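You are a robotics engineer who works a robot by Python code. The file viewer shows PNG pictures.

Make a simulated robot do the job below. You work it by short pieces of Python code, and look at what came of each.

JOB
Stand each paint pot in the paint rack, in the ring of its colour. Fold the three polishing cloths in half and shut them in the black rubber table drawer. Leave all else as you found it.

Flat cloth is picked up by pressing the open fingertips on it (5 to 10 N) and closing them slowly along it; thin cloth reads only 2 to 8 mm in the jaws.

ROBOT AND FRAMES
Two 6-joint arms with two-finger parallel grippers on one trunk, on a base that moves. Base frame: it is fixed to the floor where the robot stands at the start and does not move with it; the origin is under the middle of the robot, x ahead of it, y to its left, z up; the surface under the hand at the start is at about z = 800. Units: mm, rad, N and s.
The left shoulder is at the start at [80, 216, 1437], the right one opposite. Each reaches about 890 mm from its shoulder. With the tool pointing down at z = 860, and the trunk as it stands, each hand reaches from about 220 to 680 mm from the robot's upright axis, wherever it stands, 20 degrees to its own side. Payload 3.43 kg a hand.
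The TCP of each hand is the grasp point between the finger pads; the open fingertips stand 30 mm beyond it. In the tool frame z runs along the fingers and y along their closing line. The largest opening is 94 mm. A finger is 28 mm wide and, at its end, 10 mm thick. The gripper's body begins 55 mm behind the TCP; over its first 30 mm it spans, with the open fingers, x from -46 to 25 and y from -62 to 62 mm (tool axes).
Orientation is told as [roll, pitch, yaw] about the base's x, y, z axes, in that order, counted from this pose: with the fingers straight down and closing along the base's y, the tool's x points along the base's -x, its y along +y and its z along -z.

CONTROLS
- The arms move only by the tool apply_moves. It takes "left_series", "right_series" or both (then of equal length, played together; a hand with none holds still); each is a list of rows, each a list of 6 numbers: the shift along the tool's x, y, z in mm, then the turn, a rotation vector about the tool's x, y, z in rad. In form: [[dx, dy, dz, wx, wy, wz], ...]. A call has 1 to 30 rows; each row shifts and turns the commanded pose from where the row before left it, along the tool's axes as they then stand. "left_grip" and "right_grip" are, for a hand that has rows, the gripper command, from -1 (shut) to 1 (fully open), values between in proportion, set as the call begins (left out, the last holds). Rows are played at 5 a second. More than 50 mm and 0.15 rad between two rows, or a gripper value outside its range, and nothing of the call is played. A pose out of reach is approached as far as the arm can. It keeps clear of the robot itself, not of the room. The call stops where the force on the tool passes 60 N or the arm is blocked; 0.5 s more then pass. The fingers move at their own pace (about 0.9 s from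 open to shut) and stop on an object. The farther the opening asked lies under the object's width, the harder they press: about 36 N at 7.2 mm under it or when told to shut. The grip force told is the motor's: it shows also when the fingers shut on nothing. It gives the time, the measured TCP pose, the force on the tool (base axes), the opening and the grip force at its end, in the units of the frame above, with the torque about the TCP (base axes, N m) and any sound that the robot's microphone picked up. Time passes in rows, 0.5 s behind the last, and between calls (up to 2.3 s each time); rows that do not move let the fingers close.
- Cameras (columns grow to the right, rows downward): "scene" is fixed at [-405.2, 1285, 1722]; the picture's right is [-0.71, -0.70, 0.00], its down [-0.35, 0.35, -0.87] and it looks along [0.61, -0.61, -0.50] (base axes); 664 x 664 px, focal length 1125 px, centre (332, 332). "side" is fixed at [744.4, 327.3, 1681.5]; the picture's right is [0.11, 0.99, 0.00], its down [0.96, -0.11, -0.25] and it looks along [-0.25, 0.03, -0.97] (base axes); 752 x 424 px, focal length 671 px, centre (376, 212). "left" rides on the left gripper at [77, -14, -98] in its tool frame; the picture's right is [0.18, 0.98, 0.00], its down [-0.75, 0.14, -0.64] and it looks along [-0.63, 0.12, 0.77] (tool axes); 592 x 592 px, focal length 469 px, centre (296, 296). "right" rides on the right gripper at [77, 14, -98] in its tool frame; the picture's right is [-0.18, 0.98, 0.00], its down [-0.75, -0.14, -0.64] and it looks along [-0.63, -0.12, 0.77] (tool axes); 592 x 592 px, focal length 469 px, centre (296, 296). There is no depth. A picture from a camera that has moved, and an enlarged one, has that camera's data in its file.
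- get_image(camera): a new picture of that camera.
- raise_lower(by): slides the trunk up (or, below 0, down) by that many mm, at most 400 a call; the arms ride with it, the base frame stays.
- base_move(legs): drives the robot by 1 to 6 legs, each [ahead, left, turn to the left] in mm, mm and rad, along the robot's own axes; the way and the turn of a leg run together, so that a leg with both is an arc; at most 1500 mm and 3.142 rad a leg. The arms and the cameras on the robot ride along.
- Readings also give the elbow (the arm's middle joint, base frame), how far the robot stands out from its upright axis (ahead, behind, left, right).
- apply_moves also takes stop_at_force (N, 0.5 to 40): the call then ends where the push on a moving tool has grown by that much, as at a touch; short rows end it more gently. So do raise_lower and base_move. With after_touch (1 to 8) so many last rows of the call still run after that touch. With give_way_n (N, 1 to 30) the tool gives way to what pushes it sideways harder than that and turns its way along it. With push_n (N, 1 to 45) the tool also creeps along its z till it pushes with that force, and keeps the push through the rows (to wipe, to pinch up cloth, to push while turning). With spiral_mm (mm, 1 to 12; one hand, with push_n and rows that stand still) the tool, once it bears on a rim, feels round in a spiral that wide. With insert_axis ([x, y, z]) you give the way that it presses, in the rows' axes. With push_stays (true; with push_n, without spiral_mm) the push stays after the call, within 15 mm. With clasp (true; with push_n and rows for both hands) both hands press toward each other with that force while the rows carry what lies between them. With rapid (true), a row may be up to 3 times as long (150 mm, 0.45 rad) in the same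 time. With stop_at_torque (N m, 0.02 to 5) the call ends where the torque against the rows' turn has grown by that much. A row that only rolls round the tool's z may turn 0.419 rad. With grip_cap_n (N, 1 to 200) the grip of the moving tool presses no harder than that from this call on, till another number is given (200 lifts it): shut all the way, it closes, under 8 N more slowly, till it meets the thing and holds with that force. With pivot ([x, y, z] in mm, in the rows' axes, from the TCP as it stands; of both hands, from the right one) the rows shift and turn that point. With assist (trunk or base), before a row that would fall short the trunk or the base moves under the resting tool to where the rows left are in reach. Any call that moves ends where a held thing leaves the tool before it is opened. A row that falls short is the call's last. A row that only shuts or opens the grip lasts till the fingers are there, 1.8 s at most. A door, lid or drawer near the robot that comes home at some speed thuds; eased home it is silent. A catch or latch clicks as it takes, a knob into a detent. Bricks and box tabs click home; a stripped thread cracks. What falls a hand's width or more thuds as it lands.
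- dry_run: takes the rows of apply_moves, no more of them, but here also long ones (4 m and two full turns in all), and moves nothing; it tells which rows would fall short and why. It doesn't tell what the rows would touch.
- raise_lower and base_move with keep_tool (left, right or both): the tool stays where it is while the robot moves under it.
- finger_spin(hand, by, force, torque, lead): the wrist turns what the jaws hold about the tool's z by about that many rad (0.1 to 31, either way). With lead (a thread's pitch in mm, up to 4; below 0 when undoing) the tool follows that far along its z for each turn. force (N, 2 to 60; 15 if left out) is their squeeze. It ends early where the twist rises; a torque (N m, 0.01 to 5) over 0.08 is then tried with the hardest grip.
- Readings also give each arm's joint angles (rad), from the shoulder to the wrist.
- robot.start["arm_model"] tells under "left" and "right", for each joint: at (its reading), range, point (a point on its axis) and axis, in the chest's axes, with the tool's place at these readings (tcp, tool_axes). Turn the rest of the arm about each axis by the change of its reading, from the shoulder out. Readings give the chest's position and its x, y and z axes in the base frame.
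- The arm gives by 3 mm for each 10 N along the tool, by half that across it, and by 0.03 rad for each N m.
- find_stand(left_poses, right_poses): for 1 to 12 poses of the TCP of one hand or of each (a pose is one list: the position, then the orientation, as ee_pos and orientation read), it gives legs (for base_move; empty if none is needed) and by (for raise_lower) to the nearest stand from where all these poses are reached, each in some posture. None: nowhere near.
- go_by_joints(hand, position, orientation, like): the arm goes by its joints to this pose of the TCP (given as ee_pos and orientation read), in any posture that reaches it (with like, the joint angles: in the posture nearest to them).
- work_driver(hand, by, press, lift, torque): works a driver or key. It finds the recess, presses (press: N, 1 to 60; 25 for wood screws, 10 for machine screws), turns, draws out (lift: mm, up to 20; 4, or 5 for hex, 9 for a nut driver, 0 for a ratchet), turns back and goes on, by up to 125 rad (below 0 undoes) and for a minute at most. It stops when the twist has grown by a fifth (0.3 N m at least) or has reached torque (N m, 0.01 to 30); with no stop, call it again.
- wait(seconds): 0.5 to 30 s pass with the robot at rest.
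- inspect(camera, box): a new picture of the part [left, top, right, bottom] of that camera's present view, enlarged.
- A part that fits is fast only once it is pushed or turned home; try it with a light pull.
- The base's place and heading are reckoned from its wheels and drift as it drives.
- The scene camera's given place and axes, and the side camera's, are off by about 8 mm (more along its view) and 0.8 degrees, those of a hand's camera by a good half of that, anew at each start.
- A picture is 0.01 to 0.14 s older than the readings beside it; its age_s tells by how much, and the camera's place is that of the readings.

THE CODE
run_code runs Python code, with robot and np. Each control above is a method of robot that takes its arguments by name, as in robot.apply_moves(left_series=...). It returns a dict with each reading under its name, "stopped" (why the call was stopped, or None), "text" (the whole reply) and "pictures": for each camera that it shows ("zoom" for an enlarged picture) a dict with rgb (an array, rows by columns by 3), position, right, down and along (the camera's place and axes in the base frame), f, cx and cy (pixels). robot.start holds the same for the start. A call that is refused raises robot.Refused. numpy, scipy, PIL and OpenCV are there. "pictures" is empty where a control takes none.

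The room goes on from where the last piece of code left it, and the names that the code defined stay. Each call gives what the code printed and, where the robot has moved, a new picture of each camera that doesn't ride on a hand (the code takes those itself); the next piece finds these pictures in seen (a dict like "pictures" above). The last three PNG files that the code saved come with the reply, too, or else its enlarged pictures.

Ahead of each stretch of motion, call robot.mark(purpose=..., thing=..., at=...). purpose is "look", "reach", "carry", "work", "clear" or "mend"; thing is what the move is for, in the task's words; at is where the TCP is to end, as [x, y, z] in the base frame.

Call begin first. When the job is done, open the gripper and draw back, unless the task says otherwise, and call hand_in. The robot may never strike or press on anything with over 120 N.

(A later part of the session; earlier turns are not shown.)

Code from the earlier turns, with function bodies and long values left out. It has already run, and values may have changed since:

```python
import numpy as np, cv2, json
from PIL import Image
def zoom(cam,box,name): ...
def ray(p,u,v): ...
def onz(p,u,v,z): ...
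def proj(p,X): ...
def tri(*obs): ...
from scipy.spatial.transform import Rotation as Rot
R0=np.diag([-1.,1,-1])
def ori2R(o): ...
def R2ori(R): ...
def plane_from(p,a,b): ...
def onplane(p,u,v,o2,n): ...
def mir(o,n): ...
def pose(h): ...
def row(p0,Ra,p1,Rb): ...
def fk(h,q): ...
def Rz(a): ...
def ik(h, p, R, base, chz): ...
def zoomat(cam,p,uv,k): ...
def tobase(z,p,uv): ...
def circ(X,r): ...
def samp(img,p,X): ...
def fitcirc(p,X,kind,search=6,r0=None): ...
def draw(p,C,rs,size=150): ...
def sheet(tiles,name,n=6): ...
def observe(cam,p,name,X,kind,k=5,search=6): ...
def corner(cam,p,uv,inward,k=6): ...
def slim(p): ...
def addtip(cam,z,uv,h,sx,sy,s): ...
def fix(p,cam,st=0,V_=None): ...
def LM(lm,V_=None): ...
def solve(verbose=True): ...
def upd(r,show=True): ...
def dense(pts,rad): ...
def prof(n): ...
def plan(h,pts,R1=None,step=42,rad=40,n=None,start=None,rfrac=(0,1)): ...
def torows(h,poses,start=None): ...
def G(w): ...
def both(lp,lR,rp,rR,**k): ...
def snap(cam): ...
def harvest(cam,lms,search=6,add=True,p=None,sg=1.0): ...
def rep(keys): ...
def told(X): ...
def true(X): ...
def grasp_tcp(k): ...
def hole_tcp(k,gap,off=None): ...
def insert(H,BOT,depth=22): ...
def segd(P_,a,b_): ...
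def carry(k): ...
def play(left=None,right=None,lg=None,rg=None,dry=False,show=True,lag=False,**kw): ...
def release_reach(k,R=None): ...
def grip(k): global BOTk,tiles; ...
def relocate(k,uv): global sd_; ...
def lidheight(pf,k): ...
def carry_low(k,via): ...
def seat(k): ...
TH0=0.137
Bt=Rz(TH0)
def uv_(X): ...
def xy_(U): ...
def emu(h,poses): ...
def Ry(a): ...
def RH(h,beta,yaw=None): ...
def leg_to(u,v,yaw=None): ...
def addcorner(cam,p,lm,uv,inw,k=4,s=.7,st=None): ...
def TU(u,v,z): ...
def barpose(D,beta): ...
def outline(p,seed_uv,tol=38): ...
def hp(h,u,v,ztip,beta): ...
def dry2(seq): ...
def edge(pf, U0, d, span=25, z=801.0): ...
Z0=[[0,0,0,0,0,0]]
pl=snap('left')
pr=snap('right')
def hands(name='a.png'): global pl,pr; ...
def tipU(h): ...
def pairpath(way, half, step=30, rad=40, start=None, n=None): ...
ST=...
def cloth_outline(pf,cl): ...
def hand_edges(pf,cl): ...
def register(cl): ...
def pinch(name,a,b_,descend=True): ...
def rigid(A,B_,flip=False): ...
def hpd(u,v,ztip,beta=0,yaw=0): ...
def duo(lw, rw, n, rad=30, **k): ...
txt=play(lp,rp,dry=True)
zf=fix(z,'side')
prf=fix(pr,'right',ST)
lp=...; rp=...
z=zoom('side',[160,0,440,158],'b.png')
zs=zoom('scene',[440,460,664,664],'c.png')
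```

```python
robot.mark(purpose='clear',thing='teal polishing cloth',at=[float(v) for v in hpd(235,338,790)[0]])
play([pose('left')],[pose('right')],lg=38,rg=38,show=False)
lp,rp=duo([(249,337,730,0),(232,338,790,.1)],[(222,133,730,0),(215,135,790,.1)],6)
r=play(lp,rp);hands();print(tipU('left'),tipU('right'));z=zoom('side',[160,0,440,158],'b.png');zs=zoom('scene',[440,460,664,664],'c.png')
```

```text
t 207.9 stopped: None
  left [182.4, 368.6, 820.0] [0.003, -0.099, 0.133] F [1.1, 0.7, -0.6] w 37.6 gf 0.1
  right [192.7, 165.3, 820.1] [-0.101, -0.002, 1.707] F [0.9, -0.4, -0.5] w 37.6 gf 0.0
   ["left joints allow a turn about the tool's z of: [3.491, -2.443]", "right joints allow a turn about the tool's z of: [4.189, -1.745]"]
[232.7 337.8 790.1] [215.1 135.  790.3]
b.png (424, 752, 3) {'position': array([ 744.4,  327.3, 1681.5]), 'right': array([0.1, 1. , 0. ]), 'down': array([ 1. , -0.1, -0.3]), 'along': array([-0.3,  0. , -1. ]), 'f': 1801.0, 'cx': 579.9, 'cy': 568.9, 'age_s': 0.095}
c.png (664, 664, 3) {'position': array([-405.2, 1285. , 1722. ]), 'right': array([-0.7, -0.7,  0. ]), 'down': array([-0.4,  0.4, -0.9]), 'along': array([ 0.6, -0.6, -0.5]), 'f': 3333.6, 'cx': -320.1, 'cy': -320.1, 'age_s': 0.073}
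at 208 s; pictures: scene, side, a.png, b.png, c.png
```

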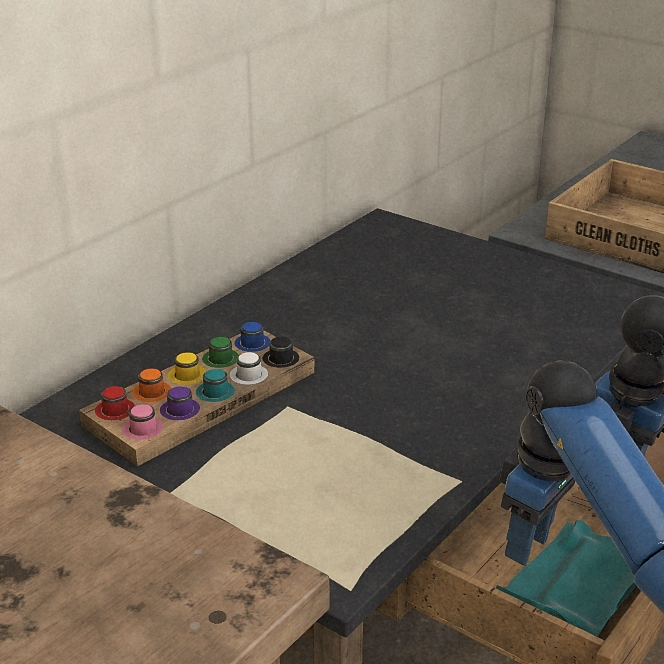

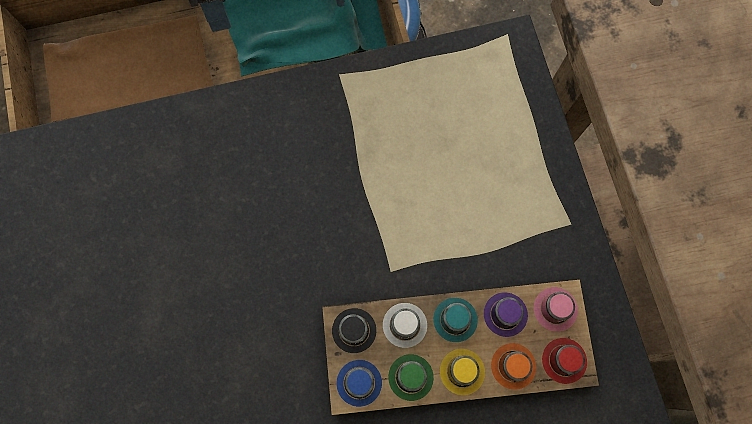

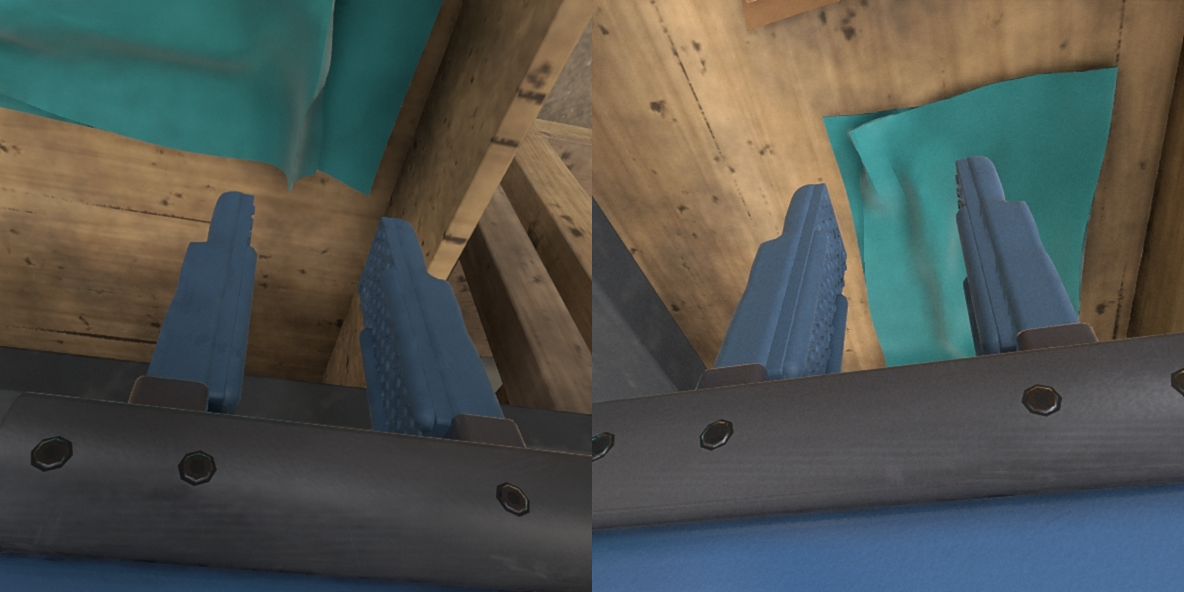

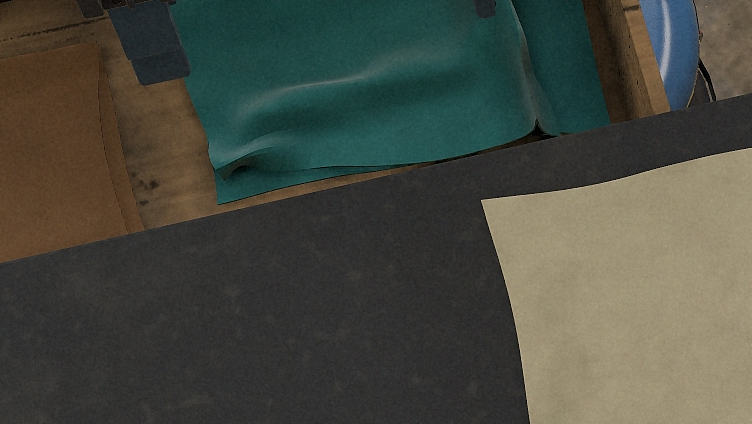

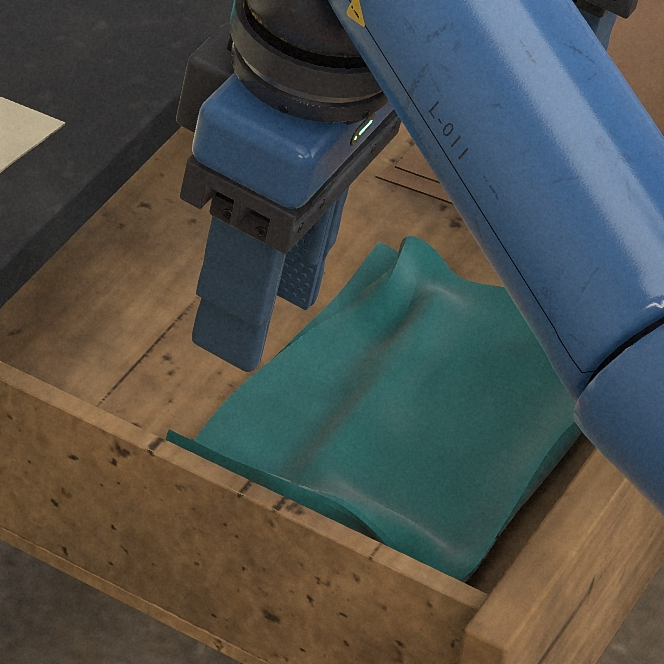

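```python
zl=zoom('left',[200,0,440,240],'a.png');zr=zoom('right',[210,60,410,260],'b.png');zs=zoom('scene',[485,560,605,650],'c.png')
```

```text
a.png (592, 592, 3) {'position': array([ 99.3, 343.2, 909.6]), 'right': array([-0.3,  1. , -0. ]), 'down': array([0.7, 0.2, 0.7]), 'along': array([ 0.7,  0.2, -0.7]), 'f': 1157.1, 'cx': 236.8, 'cy': 730.1, 'age_s': 0.034}
b.png (592, 592, 3) {'position': array([179. ,  84.8, 917.2]), 'right': array([-1. ,  0.1, -0.1]), 'down': array([-0. ,  0.8,  0.7]), 'along': array([ 0.1,  0.7, -0.8]), 'f': 1388.5, 'cx': 254.6, 'cy': 698.6, 'age_s': 0.036}
c.png (664, 664, 3) {'position': array([-405.2, 1285. , 1722. ]), 'right': array([-0.7, -0.7,  0. ]), 'down': array([-0.4,  0.4, -0.9]), 'along': array([ 0.6, -0.6, -0.5]), 'f': 6222.8, 'cx': -846.6, 'cy': -1173.1, 'age_s': 0.073}
at 208 s; pictures: a.png, b.png, c.png
```

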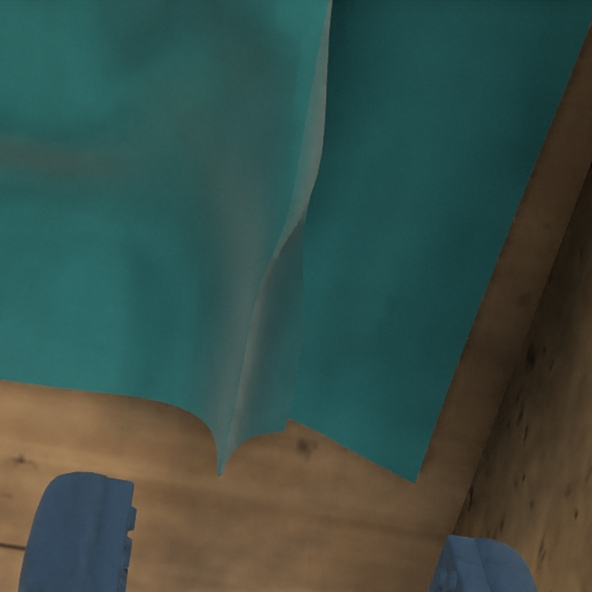

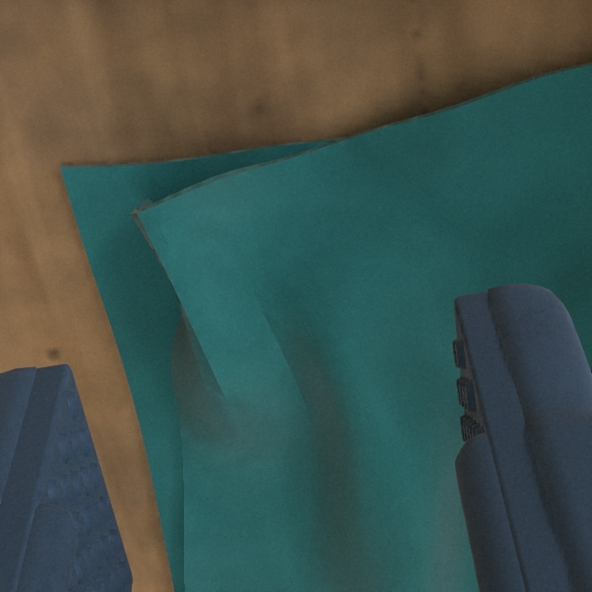

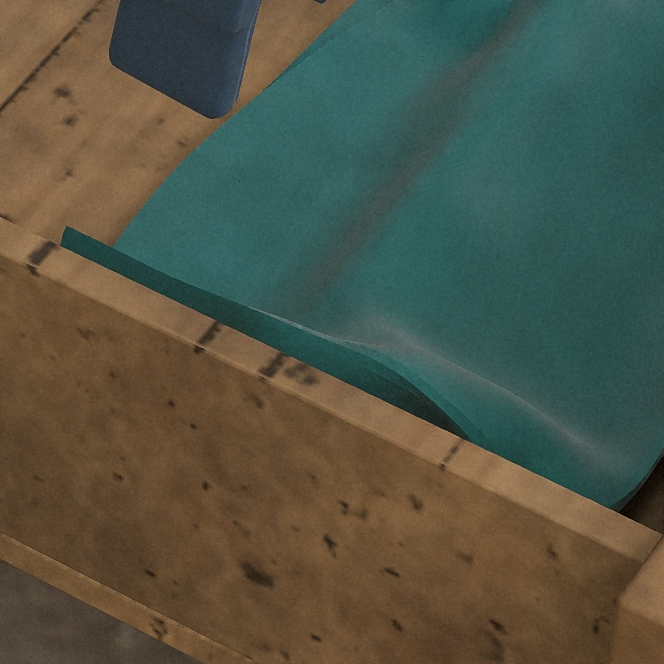

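```python
zd=zoom('side',[290,0,415,70],'a.png');zd2=zoom('side',[200,15,325,85],'b.png');zs2=zoom('scene',[540,505,640,580],'c.png')
```

```text
a.png (424, 752, 3) {'position': array([ 744.4,  327.3, 1681.5]), 'right': array([0.1, 1. , 0. ]), 'down': array([ 1. , -0.1, -0.3]), 'along': array([-0.3,  0. , -1. ]), 'f': 4037.5, 'cx': 517.4, 'cy': 1275.4, 'age_s': 0.095}
b.png (424, 752, 3) {'position': array([ 744.4,  327.3, 1681.5]), 'right': array([0.1, 1. , 0. ]), 'down': array([ 1. , -0.1, -0.3]), 'along': array([-0.3,  0. , -1. ]), 'f': 4037.5, 'cx': 1058.8, 'cy': 1186.6, 'age_s': 0.095}
c.png (664, 664, 3) {'position': array([-405.2, 1285. , 1722. ]), 'right': array([-0.7, -0.7,  0. ]), 'down': array([-0.4,  0.4, -0.9]), 'along': array([ 0.6, -0.6, -0.5]), 'f': 7467.3, 'cx': -1381.1, 'cy': -1065.7, 'age_s': 0.073}
at 208 s; pictures: a.png, b.png, c.png
```

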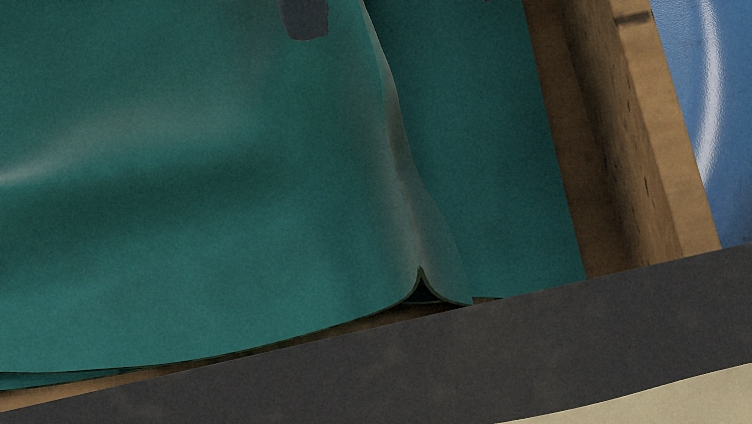

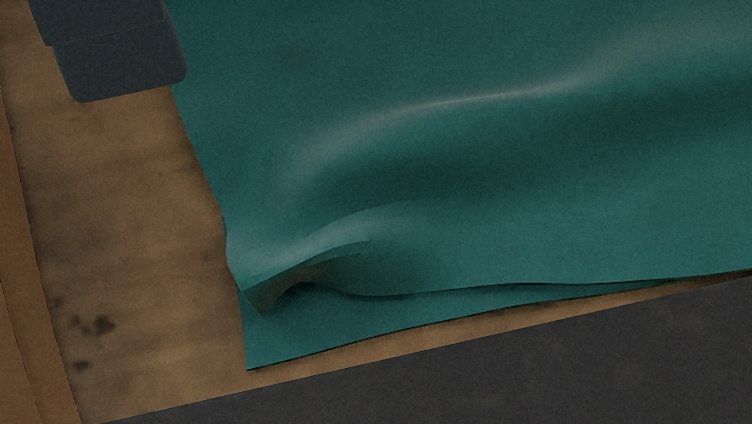

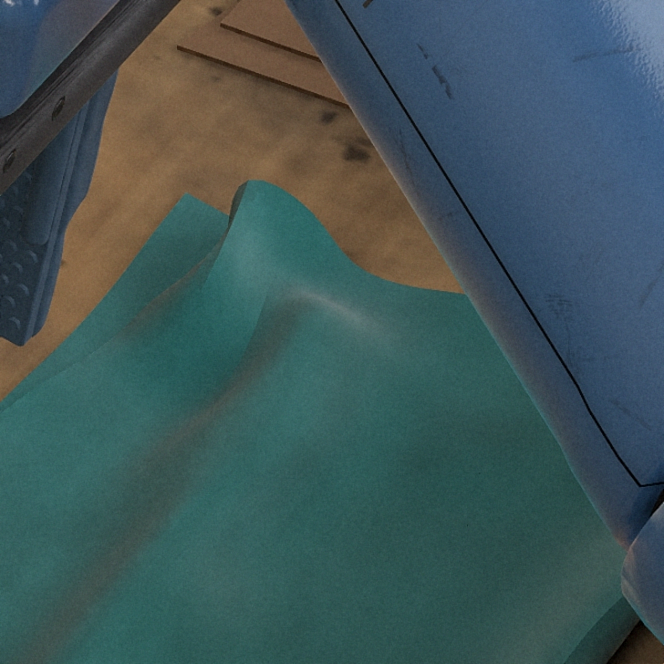

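```python
zlf=fix(zl,'left',ST);zdf=fix(zd,'side');zd2f=fix(zd2,'side');zrf=fix(zr,'right',ST);zs2f=fix(zs2,'scene');zsf=fix(zs,'scene')
for nm,obs in dict(cornerL=[(zlf,287,431),(zdf,472,302)],apex=[(zlf,220,476),(zdf,420,268),(zsf,66,228)],apexR=[(zrf,136,212),(zd2f,243,291),(zs2f,248,182)],botR=[(zrf,62,166),(zd2f,246,369),(zs2f,187,193)]).items():
    X,e=tri(*obs);print(nm,uv_(X),e)
print('cornerL z685',uv_(onz(zlf,287,431,685)),'flap edge',[uv_(onz(zlf,*q,685.5)) for q in[(298,360),(302,290)]],'bottom L',uv_(onz(zlf,415,482,683.5)),'inner foot',uv_(onz(zlf,160,401,685)))
print('cornerR',uv_(onz(zd2f,265,316,685)))
```

```text
cornerL [270.  349.2 683.9] [0.1, 0.1]
apex [268.8 335.1 707. ] [0.2, 0.2, 0.3]
apexR [248.9 142.6 695.1] [0.7, 0.6, 0.5]
botR [263.8 137.8 681.2] [0.8, 0.6, 0.7]
cornerL z685 [269.3 349.1 685. ] flap edge [array([252.6, 347.9, 685.5]), array([238. , 345.5, 685.5])] bottom L [277.5 380.3 683.5] inner foot [267.4 321.2 685. ]
cornerR [251.9 146.6 685. ]
at 208 s; pictures: none, as the robot has not moved
```

```python
def Rx(a): return Rot.from_euler('x',a).as_matrix()
Rl=Rz(TH0)@Rx(0.15)@R0;print(Bt.T@Rl[:,2])
def lt(u,v,z): return TU(u,v,z)-30*Rl[:,2]
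B_=hp('right',228,188,688,0)
lp=plan('left',[lt(258,354,735),lt(258,352.5,688.5)],Rl,n=8,rad=20,rfrac=(0,.6));rp=plan('right',[B_[0]+[0,0,40],B_[0]],B_[1],n=8,rad=25,rfrac=(0,.6))
txt=play(lp,rp,dry=True);print(txt)
if 'every row' in txt:
    robot.mark(purpose='mend',thing='teal polishing cloth',at=[float(v) for v in lt(258,379,685)])
    r=play(lp,rp,lg=0)
    r=upd(robot.apply_moves(right_series=Z0*4,push_n=7,push_stays=True));print(tipU('left'),tipU('right'))
    hands();zd=zoom('side',[290,0,415,70],'b.png')
```

```text
[-0.   0.1 -1. ]
every row is in reach
t 210.0 stopped: None
  left [208.5, 382.6, 717.8] [0.148, 0.007, 0.136] F [0.6, -0.1, 0.4] w 0.0 gf 13.0
  right [201.7, 219.9, 718.0] [0.002, 0.0, 1.705] F [0.7, -2.4, 0.1] w 37.6 gf 0.1
   ["left joints allow a turn about the tool's z of: [3.491, -2.443]", "right joints allow a turn about the tool's z of: [4.014, -1.92]"]
t 210.9 stopped: None
  left [207.7, 382.6, 718.1] [0.148, 0.005, 0.136] F [0.6, -0.1, 0.3] w 0.0 gf 13.0
  right [201.7, 220.0, 713.5] [-0.003, 0.0, 1.705] F [-1.1, -2.5, 6.8] w 37.6 gf 0.0
   ["right joints allow a turn about the tool's z of: [4.014, -1.92]"]
[256.6 352.6 688.4] [228.6 187.9 683.5]
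b.png (424, 752, 3) {'position': array([ 744.4,  327.3, 1681.5]), 'right': array([0.1, 1. , 0. ]), 'down': array([ 1. , -0.1, -0.3]), 'along': array([-0.3,  0. , -1. ]), 'f': 4037.5, 'cx': 517.4, 'cy': 1275.4, 'age_s': 0.072}
at 211 s; pictures: scene, side, a.png, b.png
```

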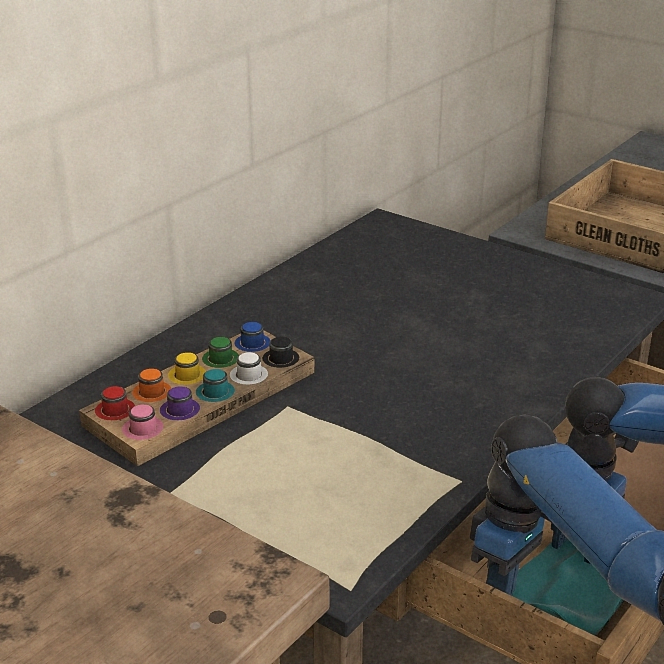

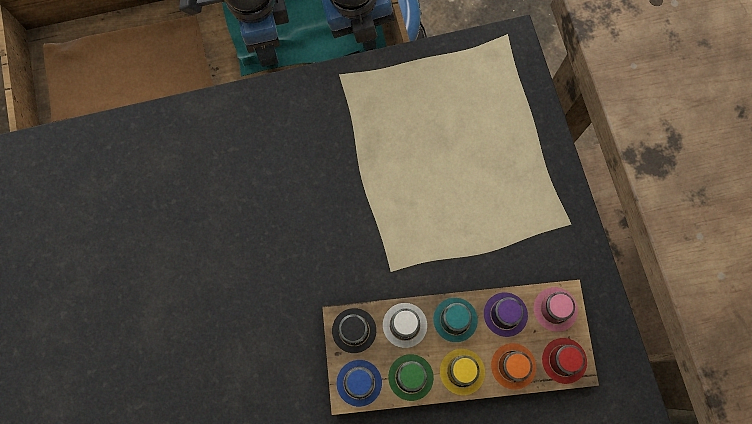

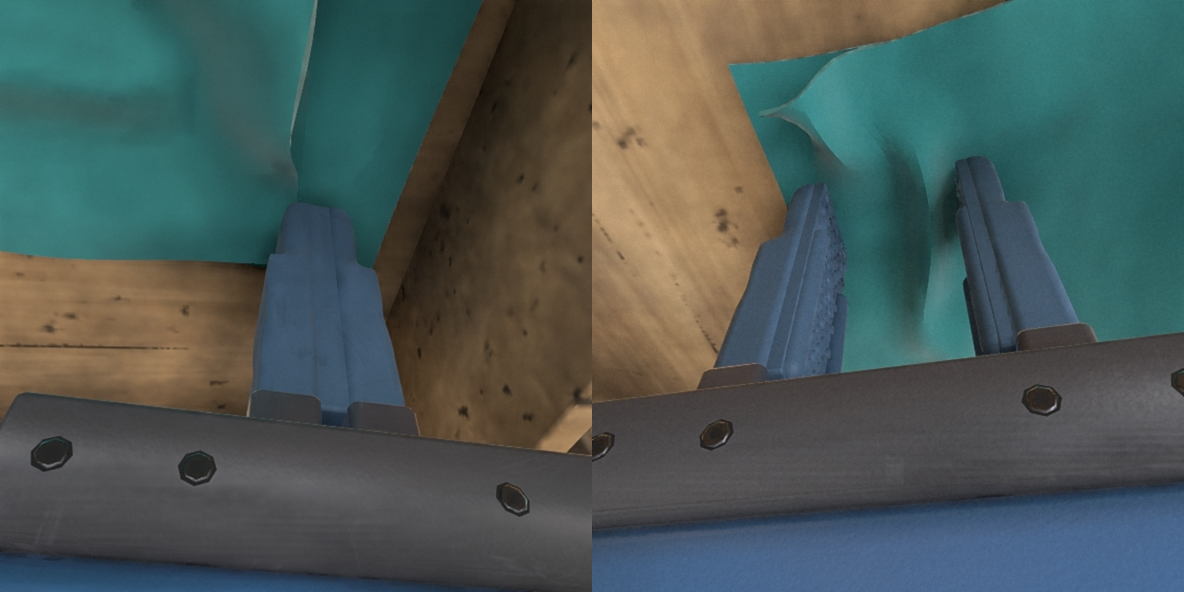

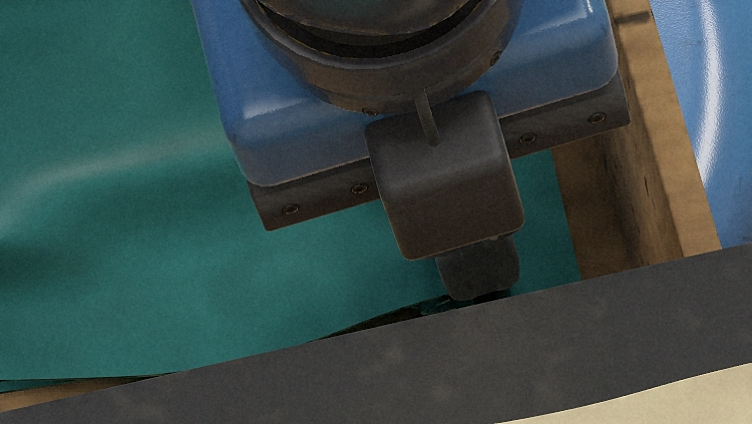

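```python
def bright(z,name,g=2.2): Image.fromarray((255*np.clip(z['rgb']/255.*g,0,1)**0.8).astype(np.uint8)).save(name)
zl=robot.inspect(camera='left',box=[190,110,370,290])['pictures']['zoom'];bright(zl,'a.png',1.6)
zd=robot.inspect(camera='side',box=[330,30,400,70])['pictures']['zoom'];bright(zd,'b.png',3)
zs=robot.inspect(camera='scene',box=[475,545,585,640])['pictures']['zoom'];bright(zs,'c.png',2)
```

```text
at 211 s; pictures: a.png, b.png, c.png
```

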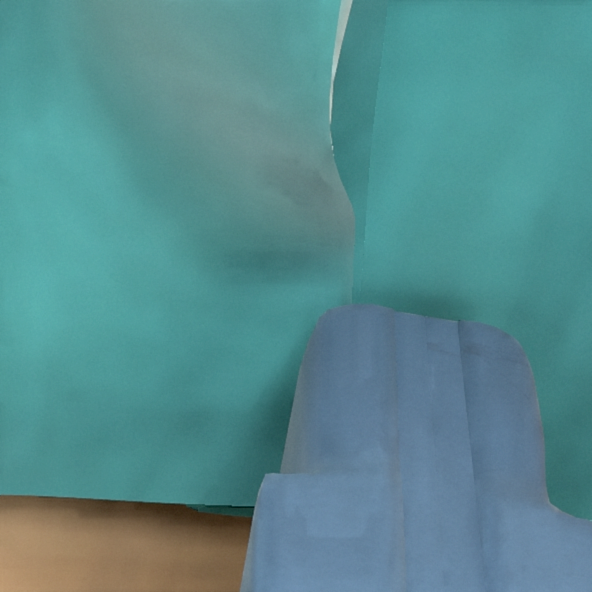

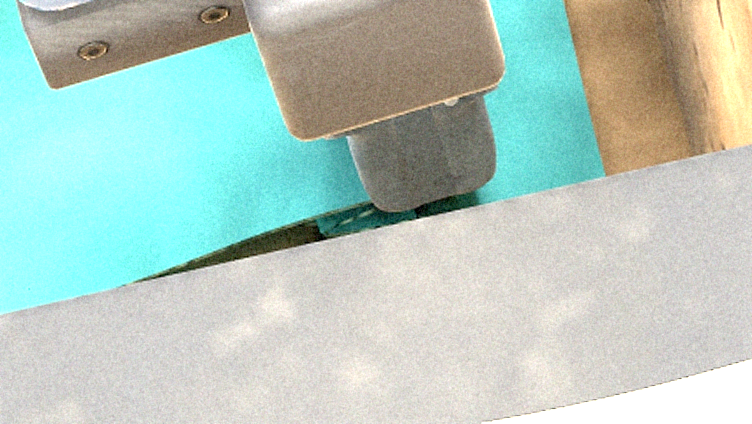

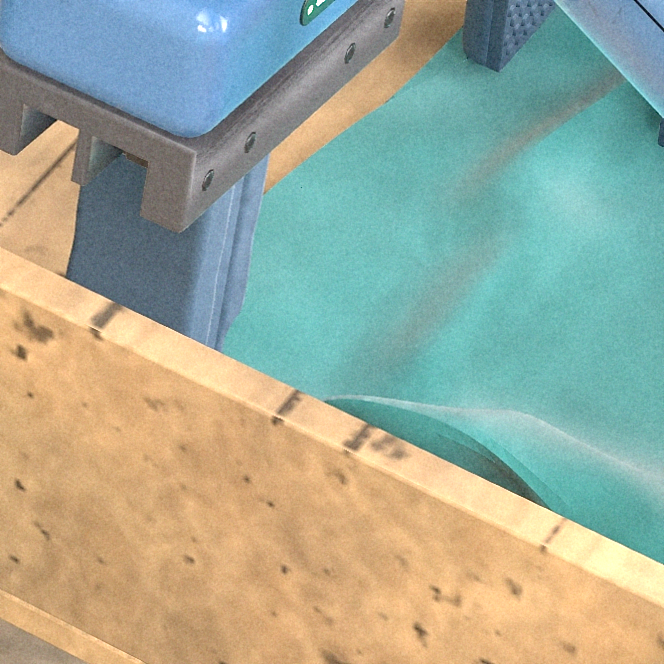

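```python
r=play([(lt(257,355,693),Rl),(lt(257,363,694),Rl),(lt(257,370,690),Rl),(lt(257,370,687.5),Rl)]);print(tipU('left'))
pl=snap('left');zl=robot.inspect(camera='left',box=[130,90,370,330])['pictures']['zoom'];bright(zl,'a.png',1.6)
zd=robot.inspect(camera='side',box=[325,20,405,65])['pictures']['zoom'];bright(zd,'b.png',2)
```

```text
t 212.2 stopped: None
  left [205.9, 399.7, 717.2] [0.147, -0.007, 0.136] F [0.1, 1.2, -0.3] w 0.0 gf 13.1
  right [201.8, 220.0, 713.5] [-0.003, 0.0, 1.705] F [-1.4, -2.6, 7.6] w 37.6 gf 0.0
   ["left joints allow a turn about the tool's z of: [3.316, -2.443]"]
[257.5 369.7 687.5]
at 212 s; pictures: scene, side, a.png, b.png
```

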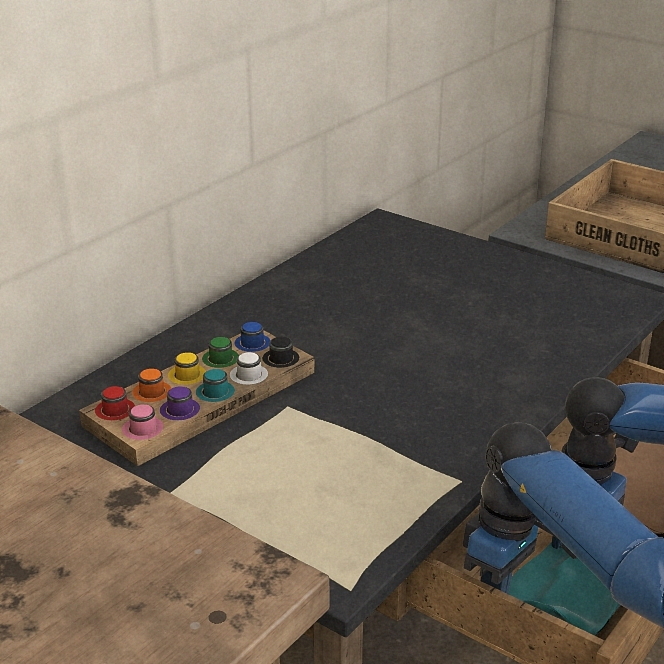

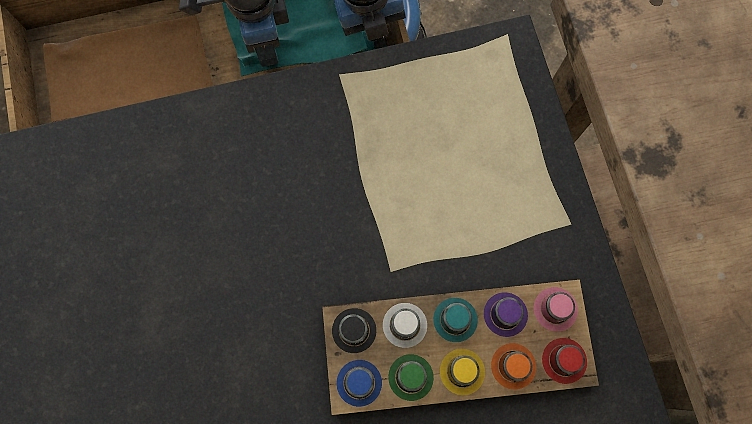

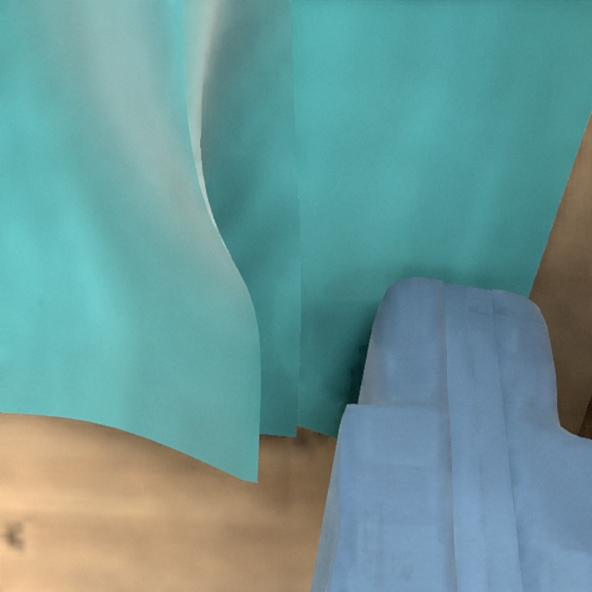

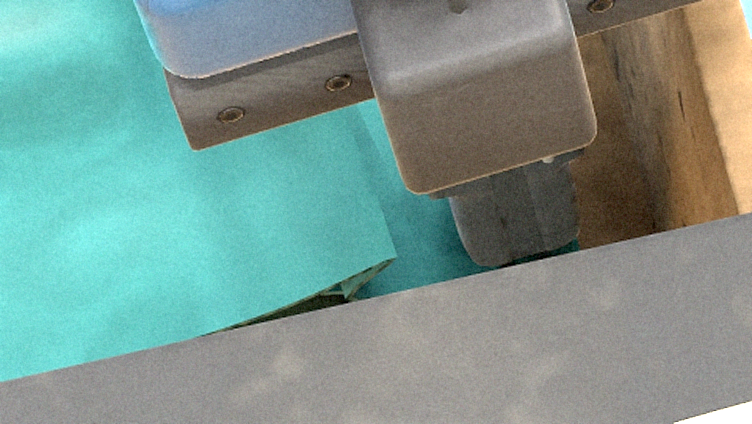

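```python
r=play([(lt(257,v,687.8),Rl) for v in(364,357,351,348.5)],show=False);print(tipU('left'),r['left_ft_force'])
zl=robot.inspect(camera='left',box=[170,90,410,330])['pictures']['zoom'];bright(zl,'a.png',1.6)
r=upd(robot.apply_moves(left_series=Z0*3,push_n=3),False);print(tipU('left'),r['left_ft_force'])
pp,RR=pose('left');d=RR.T@Bt[:,1]
if r['left_ft_force'][2]>1.5:
    r=upd(robot.apply_moves(left_series=[[*map(float,d*s),0,0,0] for s in(2,3,4,4,4,4,4,3)],push_n=3));print(tipU('left'))
pl=snap('left');Image.fromarray(pl['rgb']).save('c.png')
zd=robot.inspect(camera='side',box=[305,10,415,72])['pictures']['zoom'];bright(zd,'b.png',2)
```

```text
[257.  348.7 688.1] [-0.3, 1.1, -0.8]
[257.  349.2 685. ] [0.2, 0.8, 4.1]
t 216.3 stopped: None
  left [205.1, 406.7, 715.2] [0.152, 0.002, 0.141] F [-0.1, -0.4, -1.0] w 0.0 gf 13.5
  right [201.9, 220.1, 713.5] [-0.003, 0.0, 1.705] F [-1.3, -2.7, 7.2] w 37.6 gf 0.1
   ["left joints allow a turn about the tool's z of: [3.316, -2.443]"]
[257.3 376.9 685.5]
at 216 s; pictures: scene, side, a.png, c.png, b.png
```

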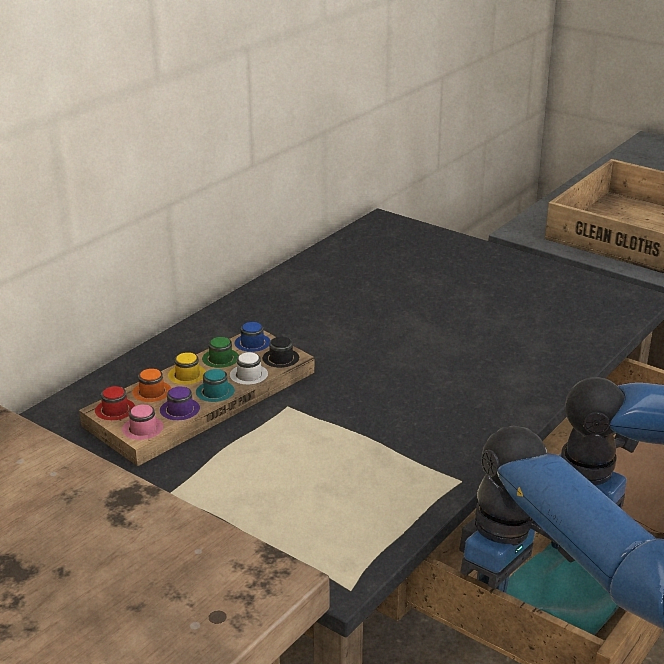

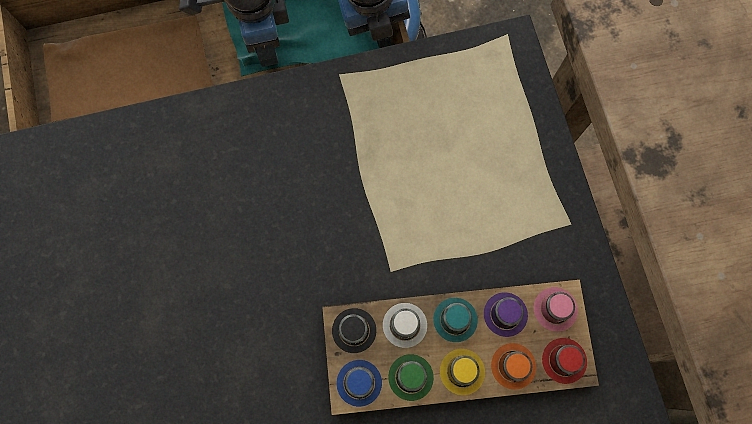

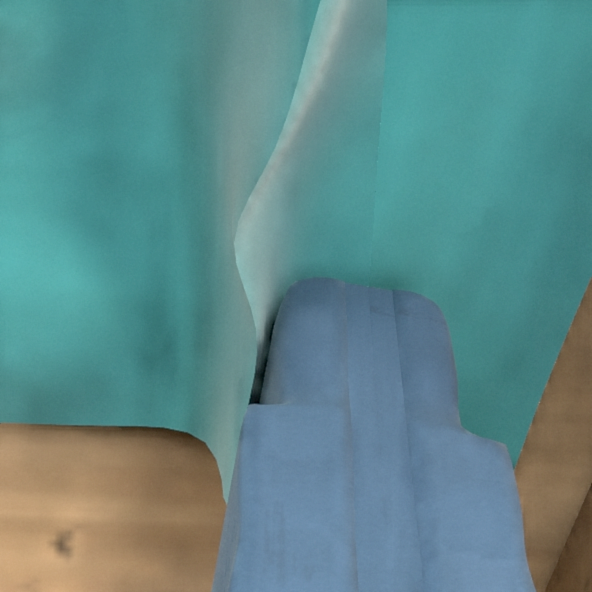

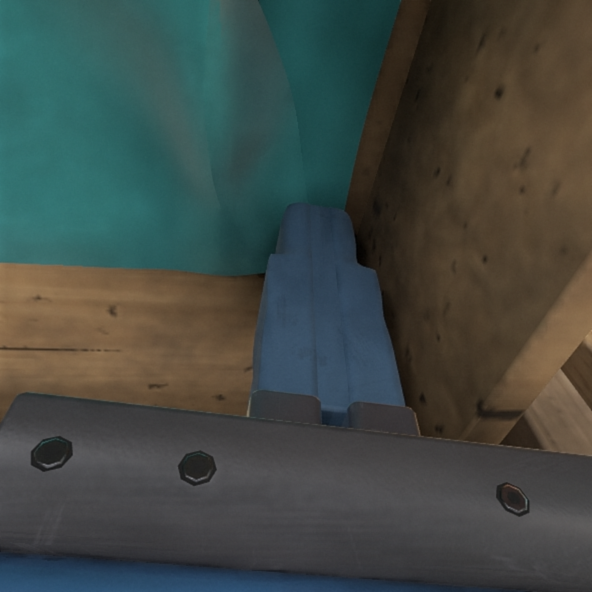

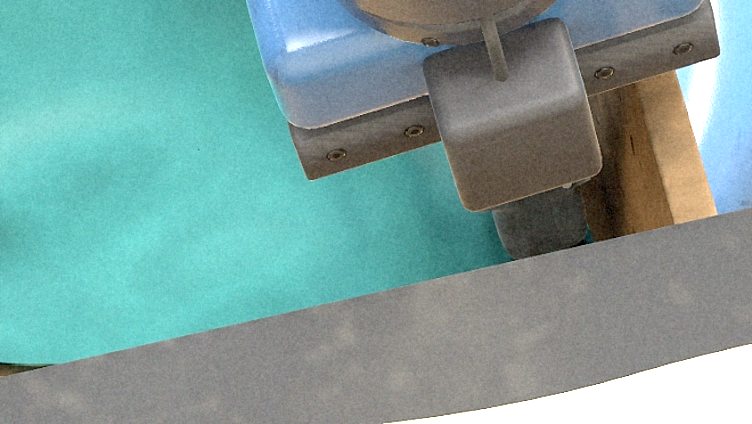

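```python
robot.mark(purpose='clear',thing='teal polishing cloth',at=[float(v) for v in hp('left',215,350,800,.2)[0]])
A=hp('left',215,350,800,.2);B_=hp('right',215,160,800,.2)
lp=plan('left',[lt(255,372,730),lt(240,360,785),A[0]],A[1],rad=20,rfrac=(.25,1),step=30);rp=plan('right',[pose('right')[0]+[0,0,60],B_[0]],B_[1],n=len(lp),rad=25,rfrac=(.25,1))
txt=play(lp,rp,dry=True);print(len(lp),txt)
if 'every row' in txt:
    play(lp,rp,rg=40);hands();z=zoom('side',[160,0,440,158],'b.png');zs=zoom('scene',[440,460,664,664],'c.png')
```

```text
18 every row is in reach
t 220.4 stopped: None
  left [160.7, 378.4, 828.8] [0.199, 0.0, -1.436] F [0.3, 2.1, -0.1] w 0.0 gf 13.0
  right [185.9, 189.0, 827.5] [-0.192, 0.002, 1.707] F [0.3, -0.9, -0.1] w 40.7 gf 0.0
   ["left joints allow a turn about the tool's z of: [1.92, -4.014]", "right joints allow a turn about the tool's z of: [4.014, -1.745]"]
b.png (424, 752, 3) {'position': array([ 744.4,  327.3, 1681.5]), 'right': array([0.1, 1. , 0. ]), 'down': array([ 1. , -0.1, -0.3]), 'along': array([-0.3,  0. , -1. ]), 'f': 1801.0, 'cx': 579.9, 'cy': 568.9, 'age_s': 0.102}
c.png (664, 664, 3) {'position': array([-405.2, 1285. , 1722. ]), 'right': array([-0.7, -0.7,  0. ]), 'down': array([-0.4,  0.4, -0.9]), 'along': array([ 0.6, -0.6, -0.5]), 'f': 3333.6, 'cx': -320.1, 'cy': -320.1, 'age_s': 0.08}
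at 220 s; pictures: scene, side, a.png, b.png, c.png
```

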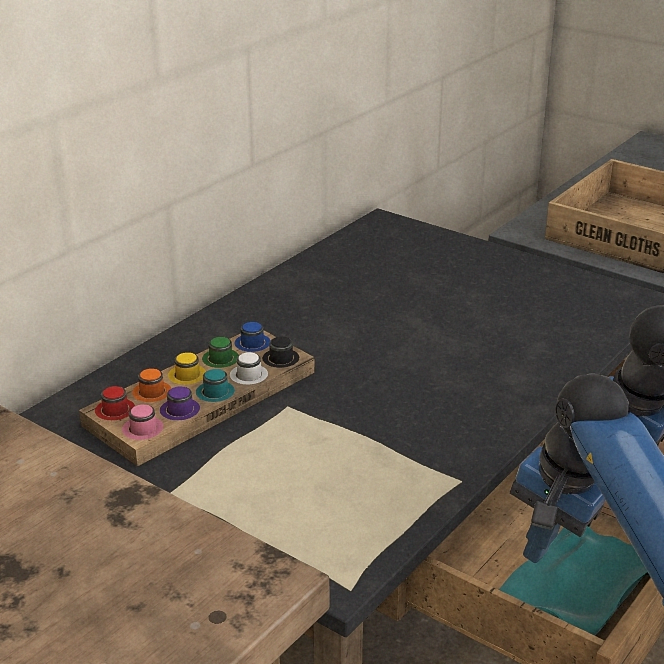

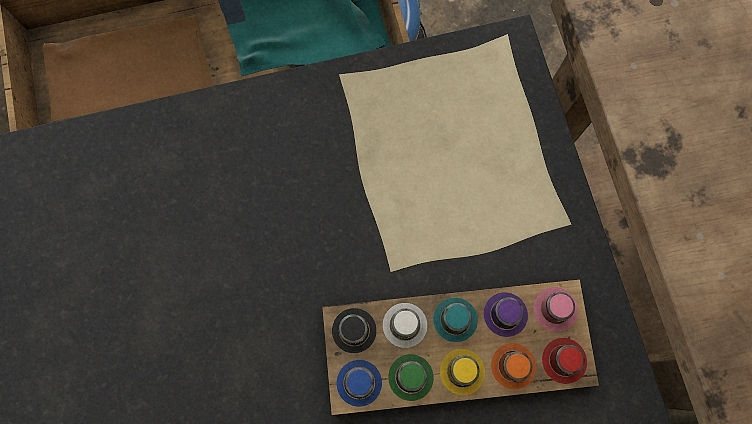

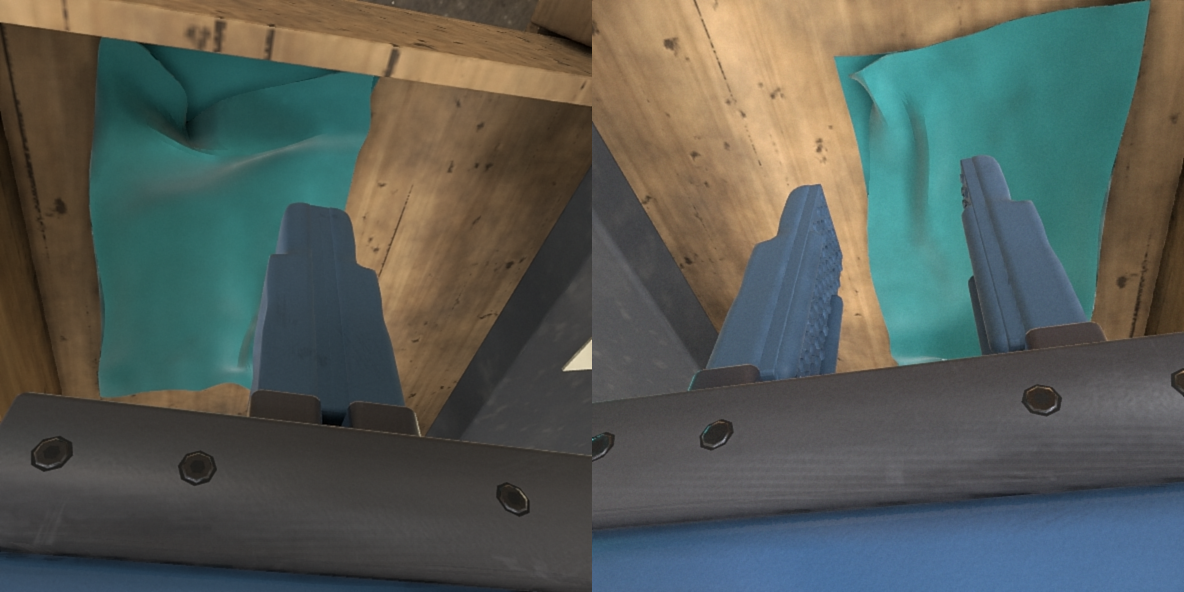

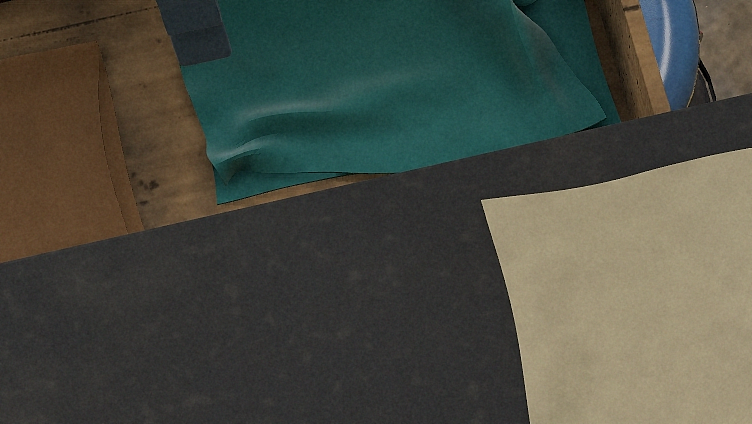

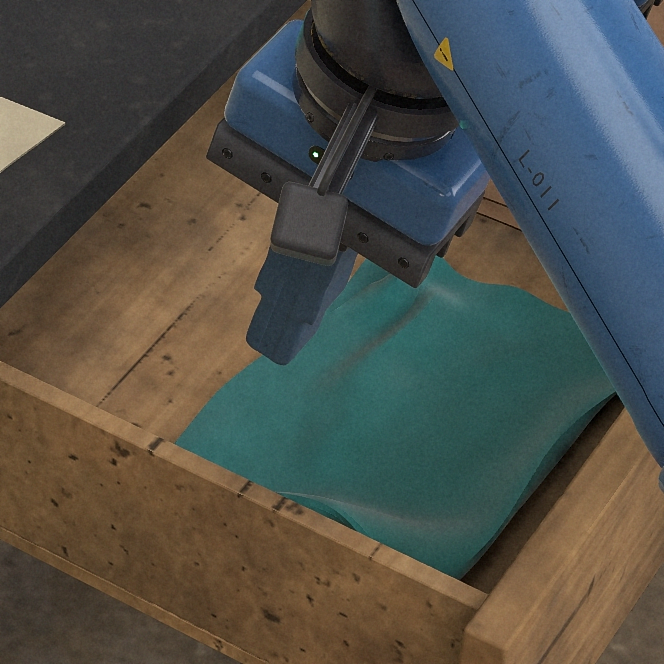

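```python
lp,rp=pairpath([(265,290,850,.28),(420,375,862,.15),(503.5,406,850,0.0),(503.5,406,828,0)],99,step=40,rad=[50,50,15])
txt=play(lp,rp,dry=True);print(len(lp),txt)
if 'every row' in txt:
    robot.mark(purpose='reach',thing='cream polishing cloth',at=[float(v) for v in hp('left',503,505,801,0)[0]])
    play(lp,rp,lg=39,rg=39);hands();register('cream');print(tipU('left'),tipU('right'));z=zoom('scene',[160,300,480,620],'b.png')
```

```text
11 every row is in reach
t 223.1 stopped: None
  left [430.0, 572.4, 857.5] [0.0, -0.005, -1.435] F [-0.7, -0.1, 0.0] w 39.1 gf 0.1
  right [457.8, 376.4, 859.5] [-0.002, 0.0, 1.707] F [0.2, -0.9, 0.8] w 40.7 gf 0.0
   ["left joints allow a turn about the tool's z of: [1.396, -4.538]", "right joints allow a turn about the tool's z of: [4.014, -1.745]"]
69 0 err u,v,yaw [ 0.  -0.2  0. ] 1.7 rms 0.45
69 0 err u,v,yaw [0. 0. 0.] 0.7 rms 0.47
[503.2 505.8 827.5] [503.4 307.9 829.5]
b.png (664, 664, 3) {'position': array([-405.2, 1285. , 1722. ]), 'right': array([-0.7, -0.7,  0. ]), 'down': array([-0.4,  0.4, -0.9]), 'along': array([ 0.6, -0.6, -0.5]), 'f': 2333.5, 'cx': 356.9, 'cy': 66.4, 'age_s': 0.041}
at 223 s; pictures: scene, side, a.png, b.png
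```

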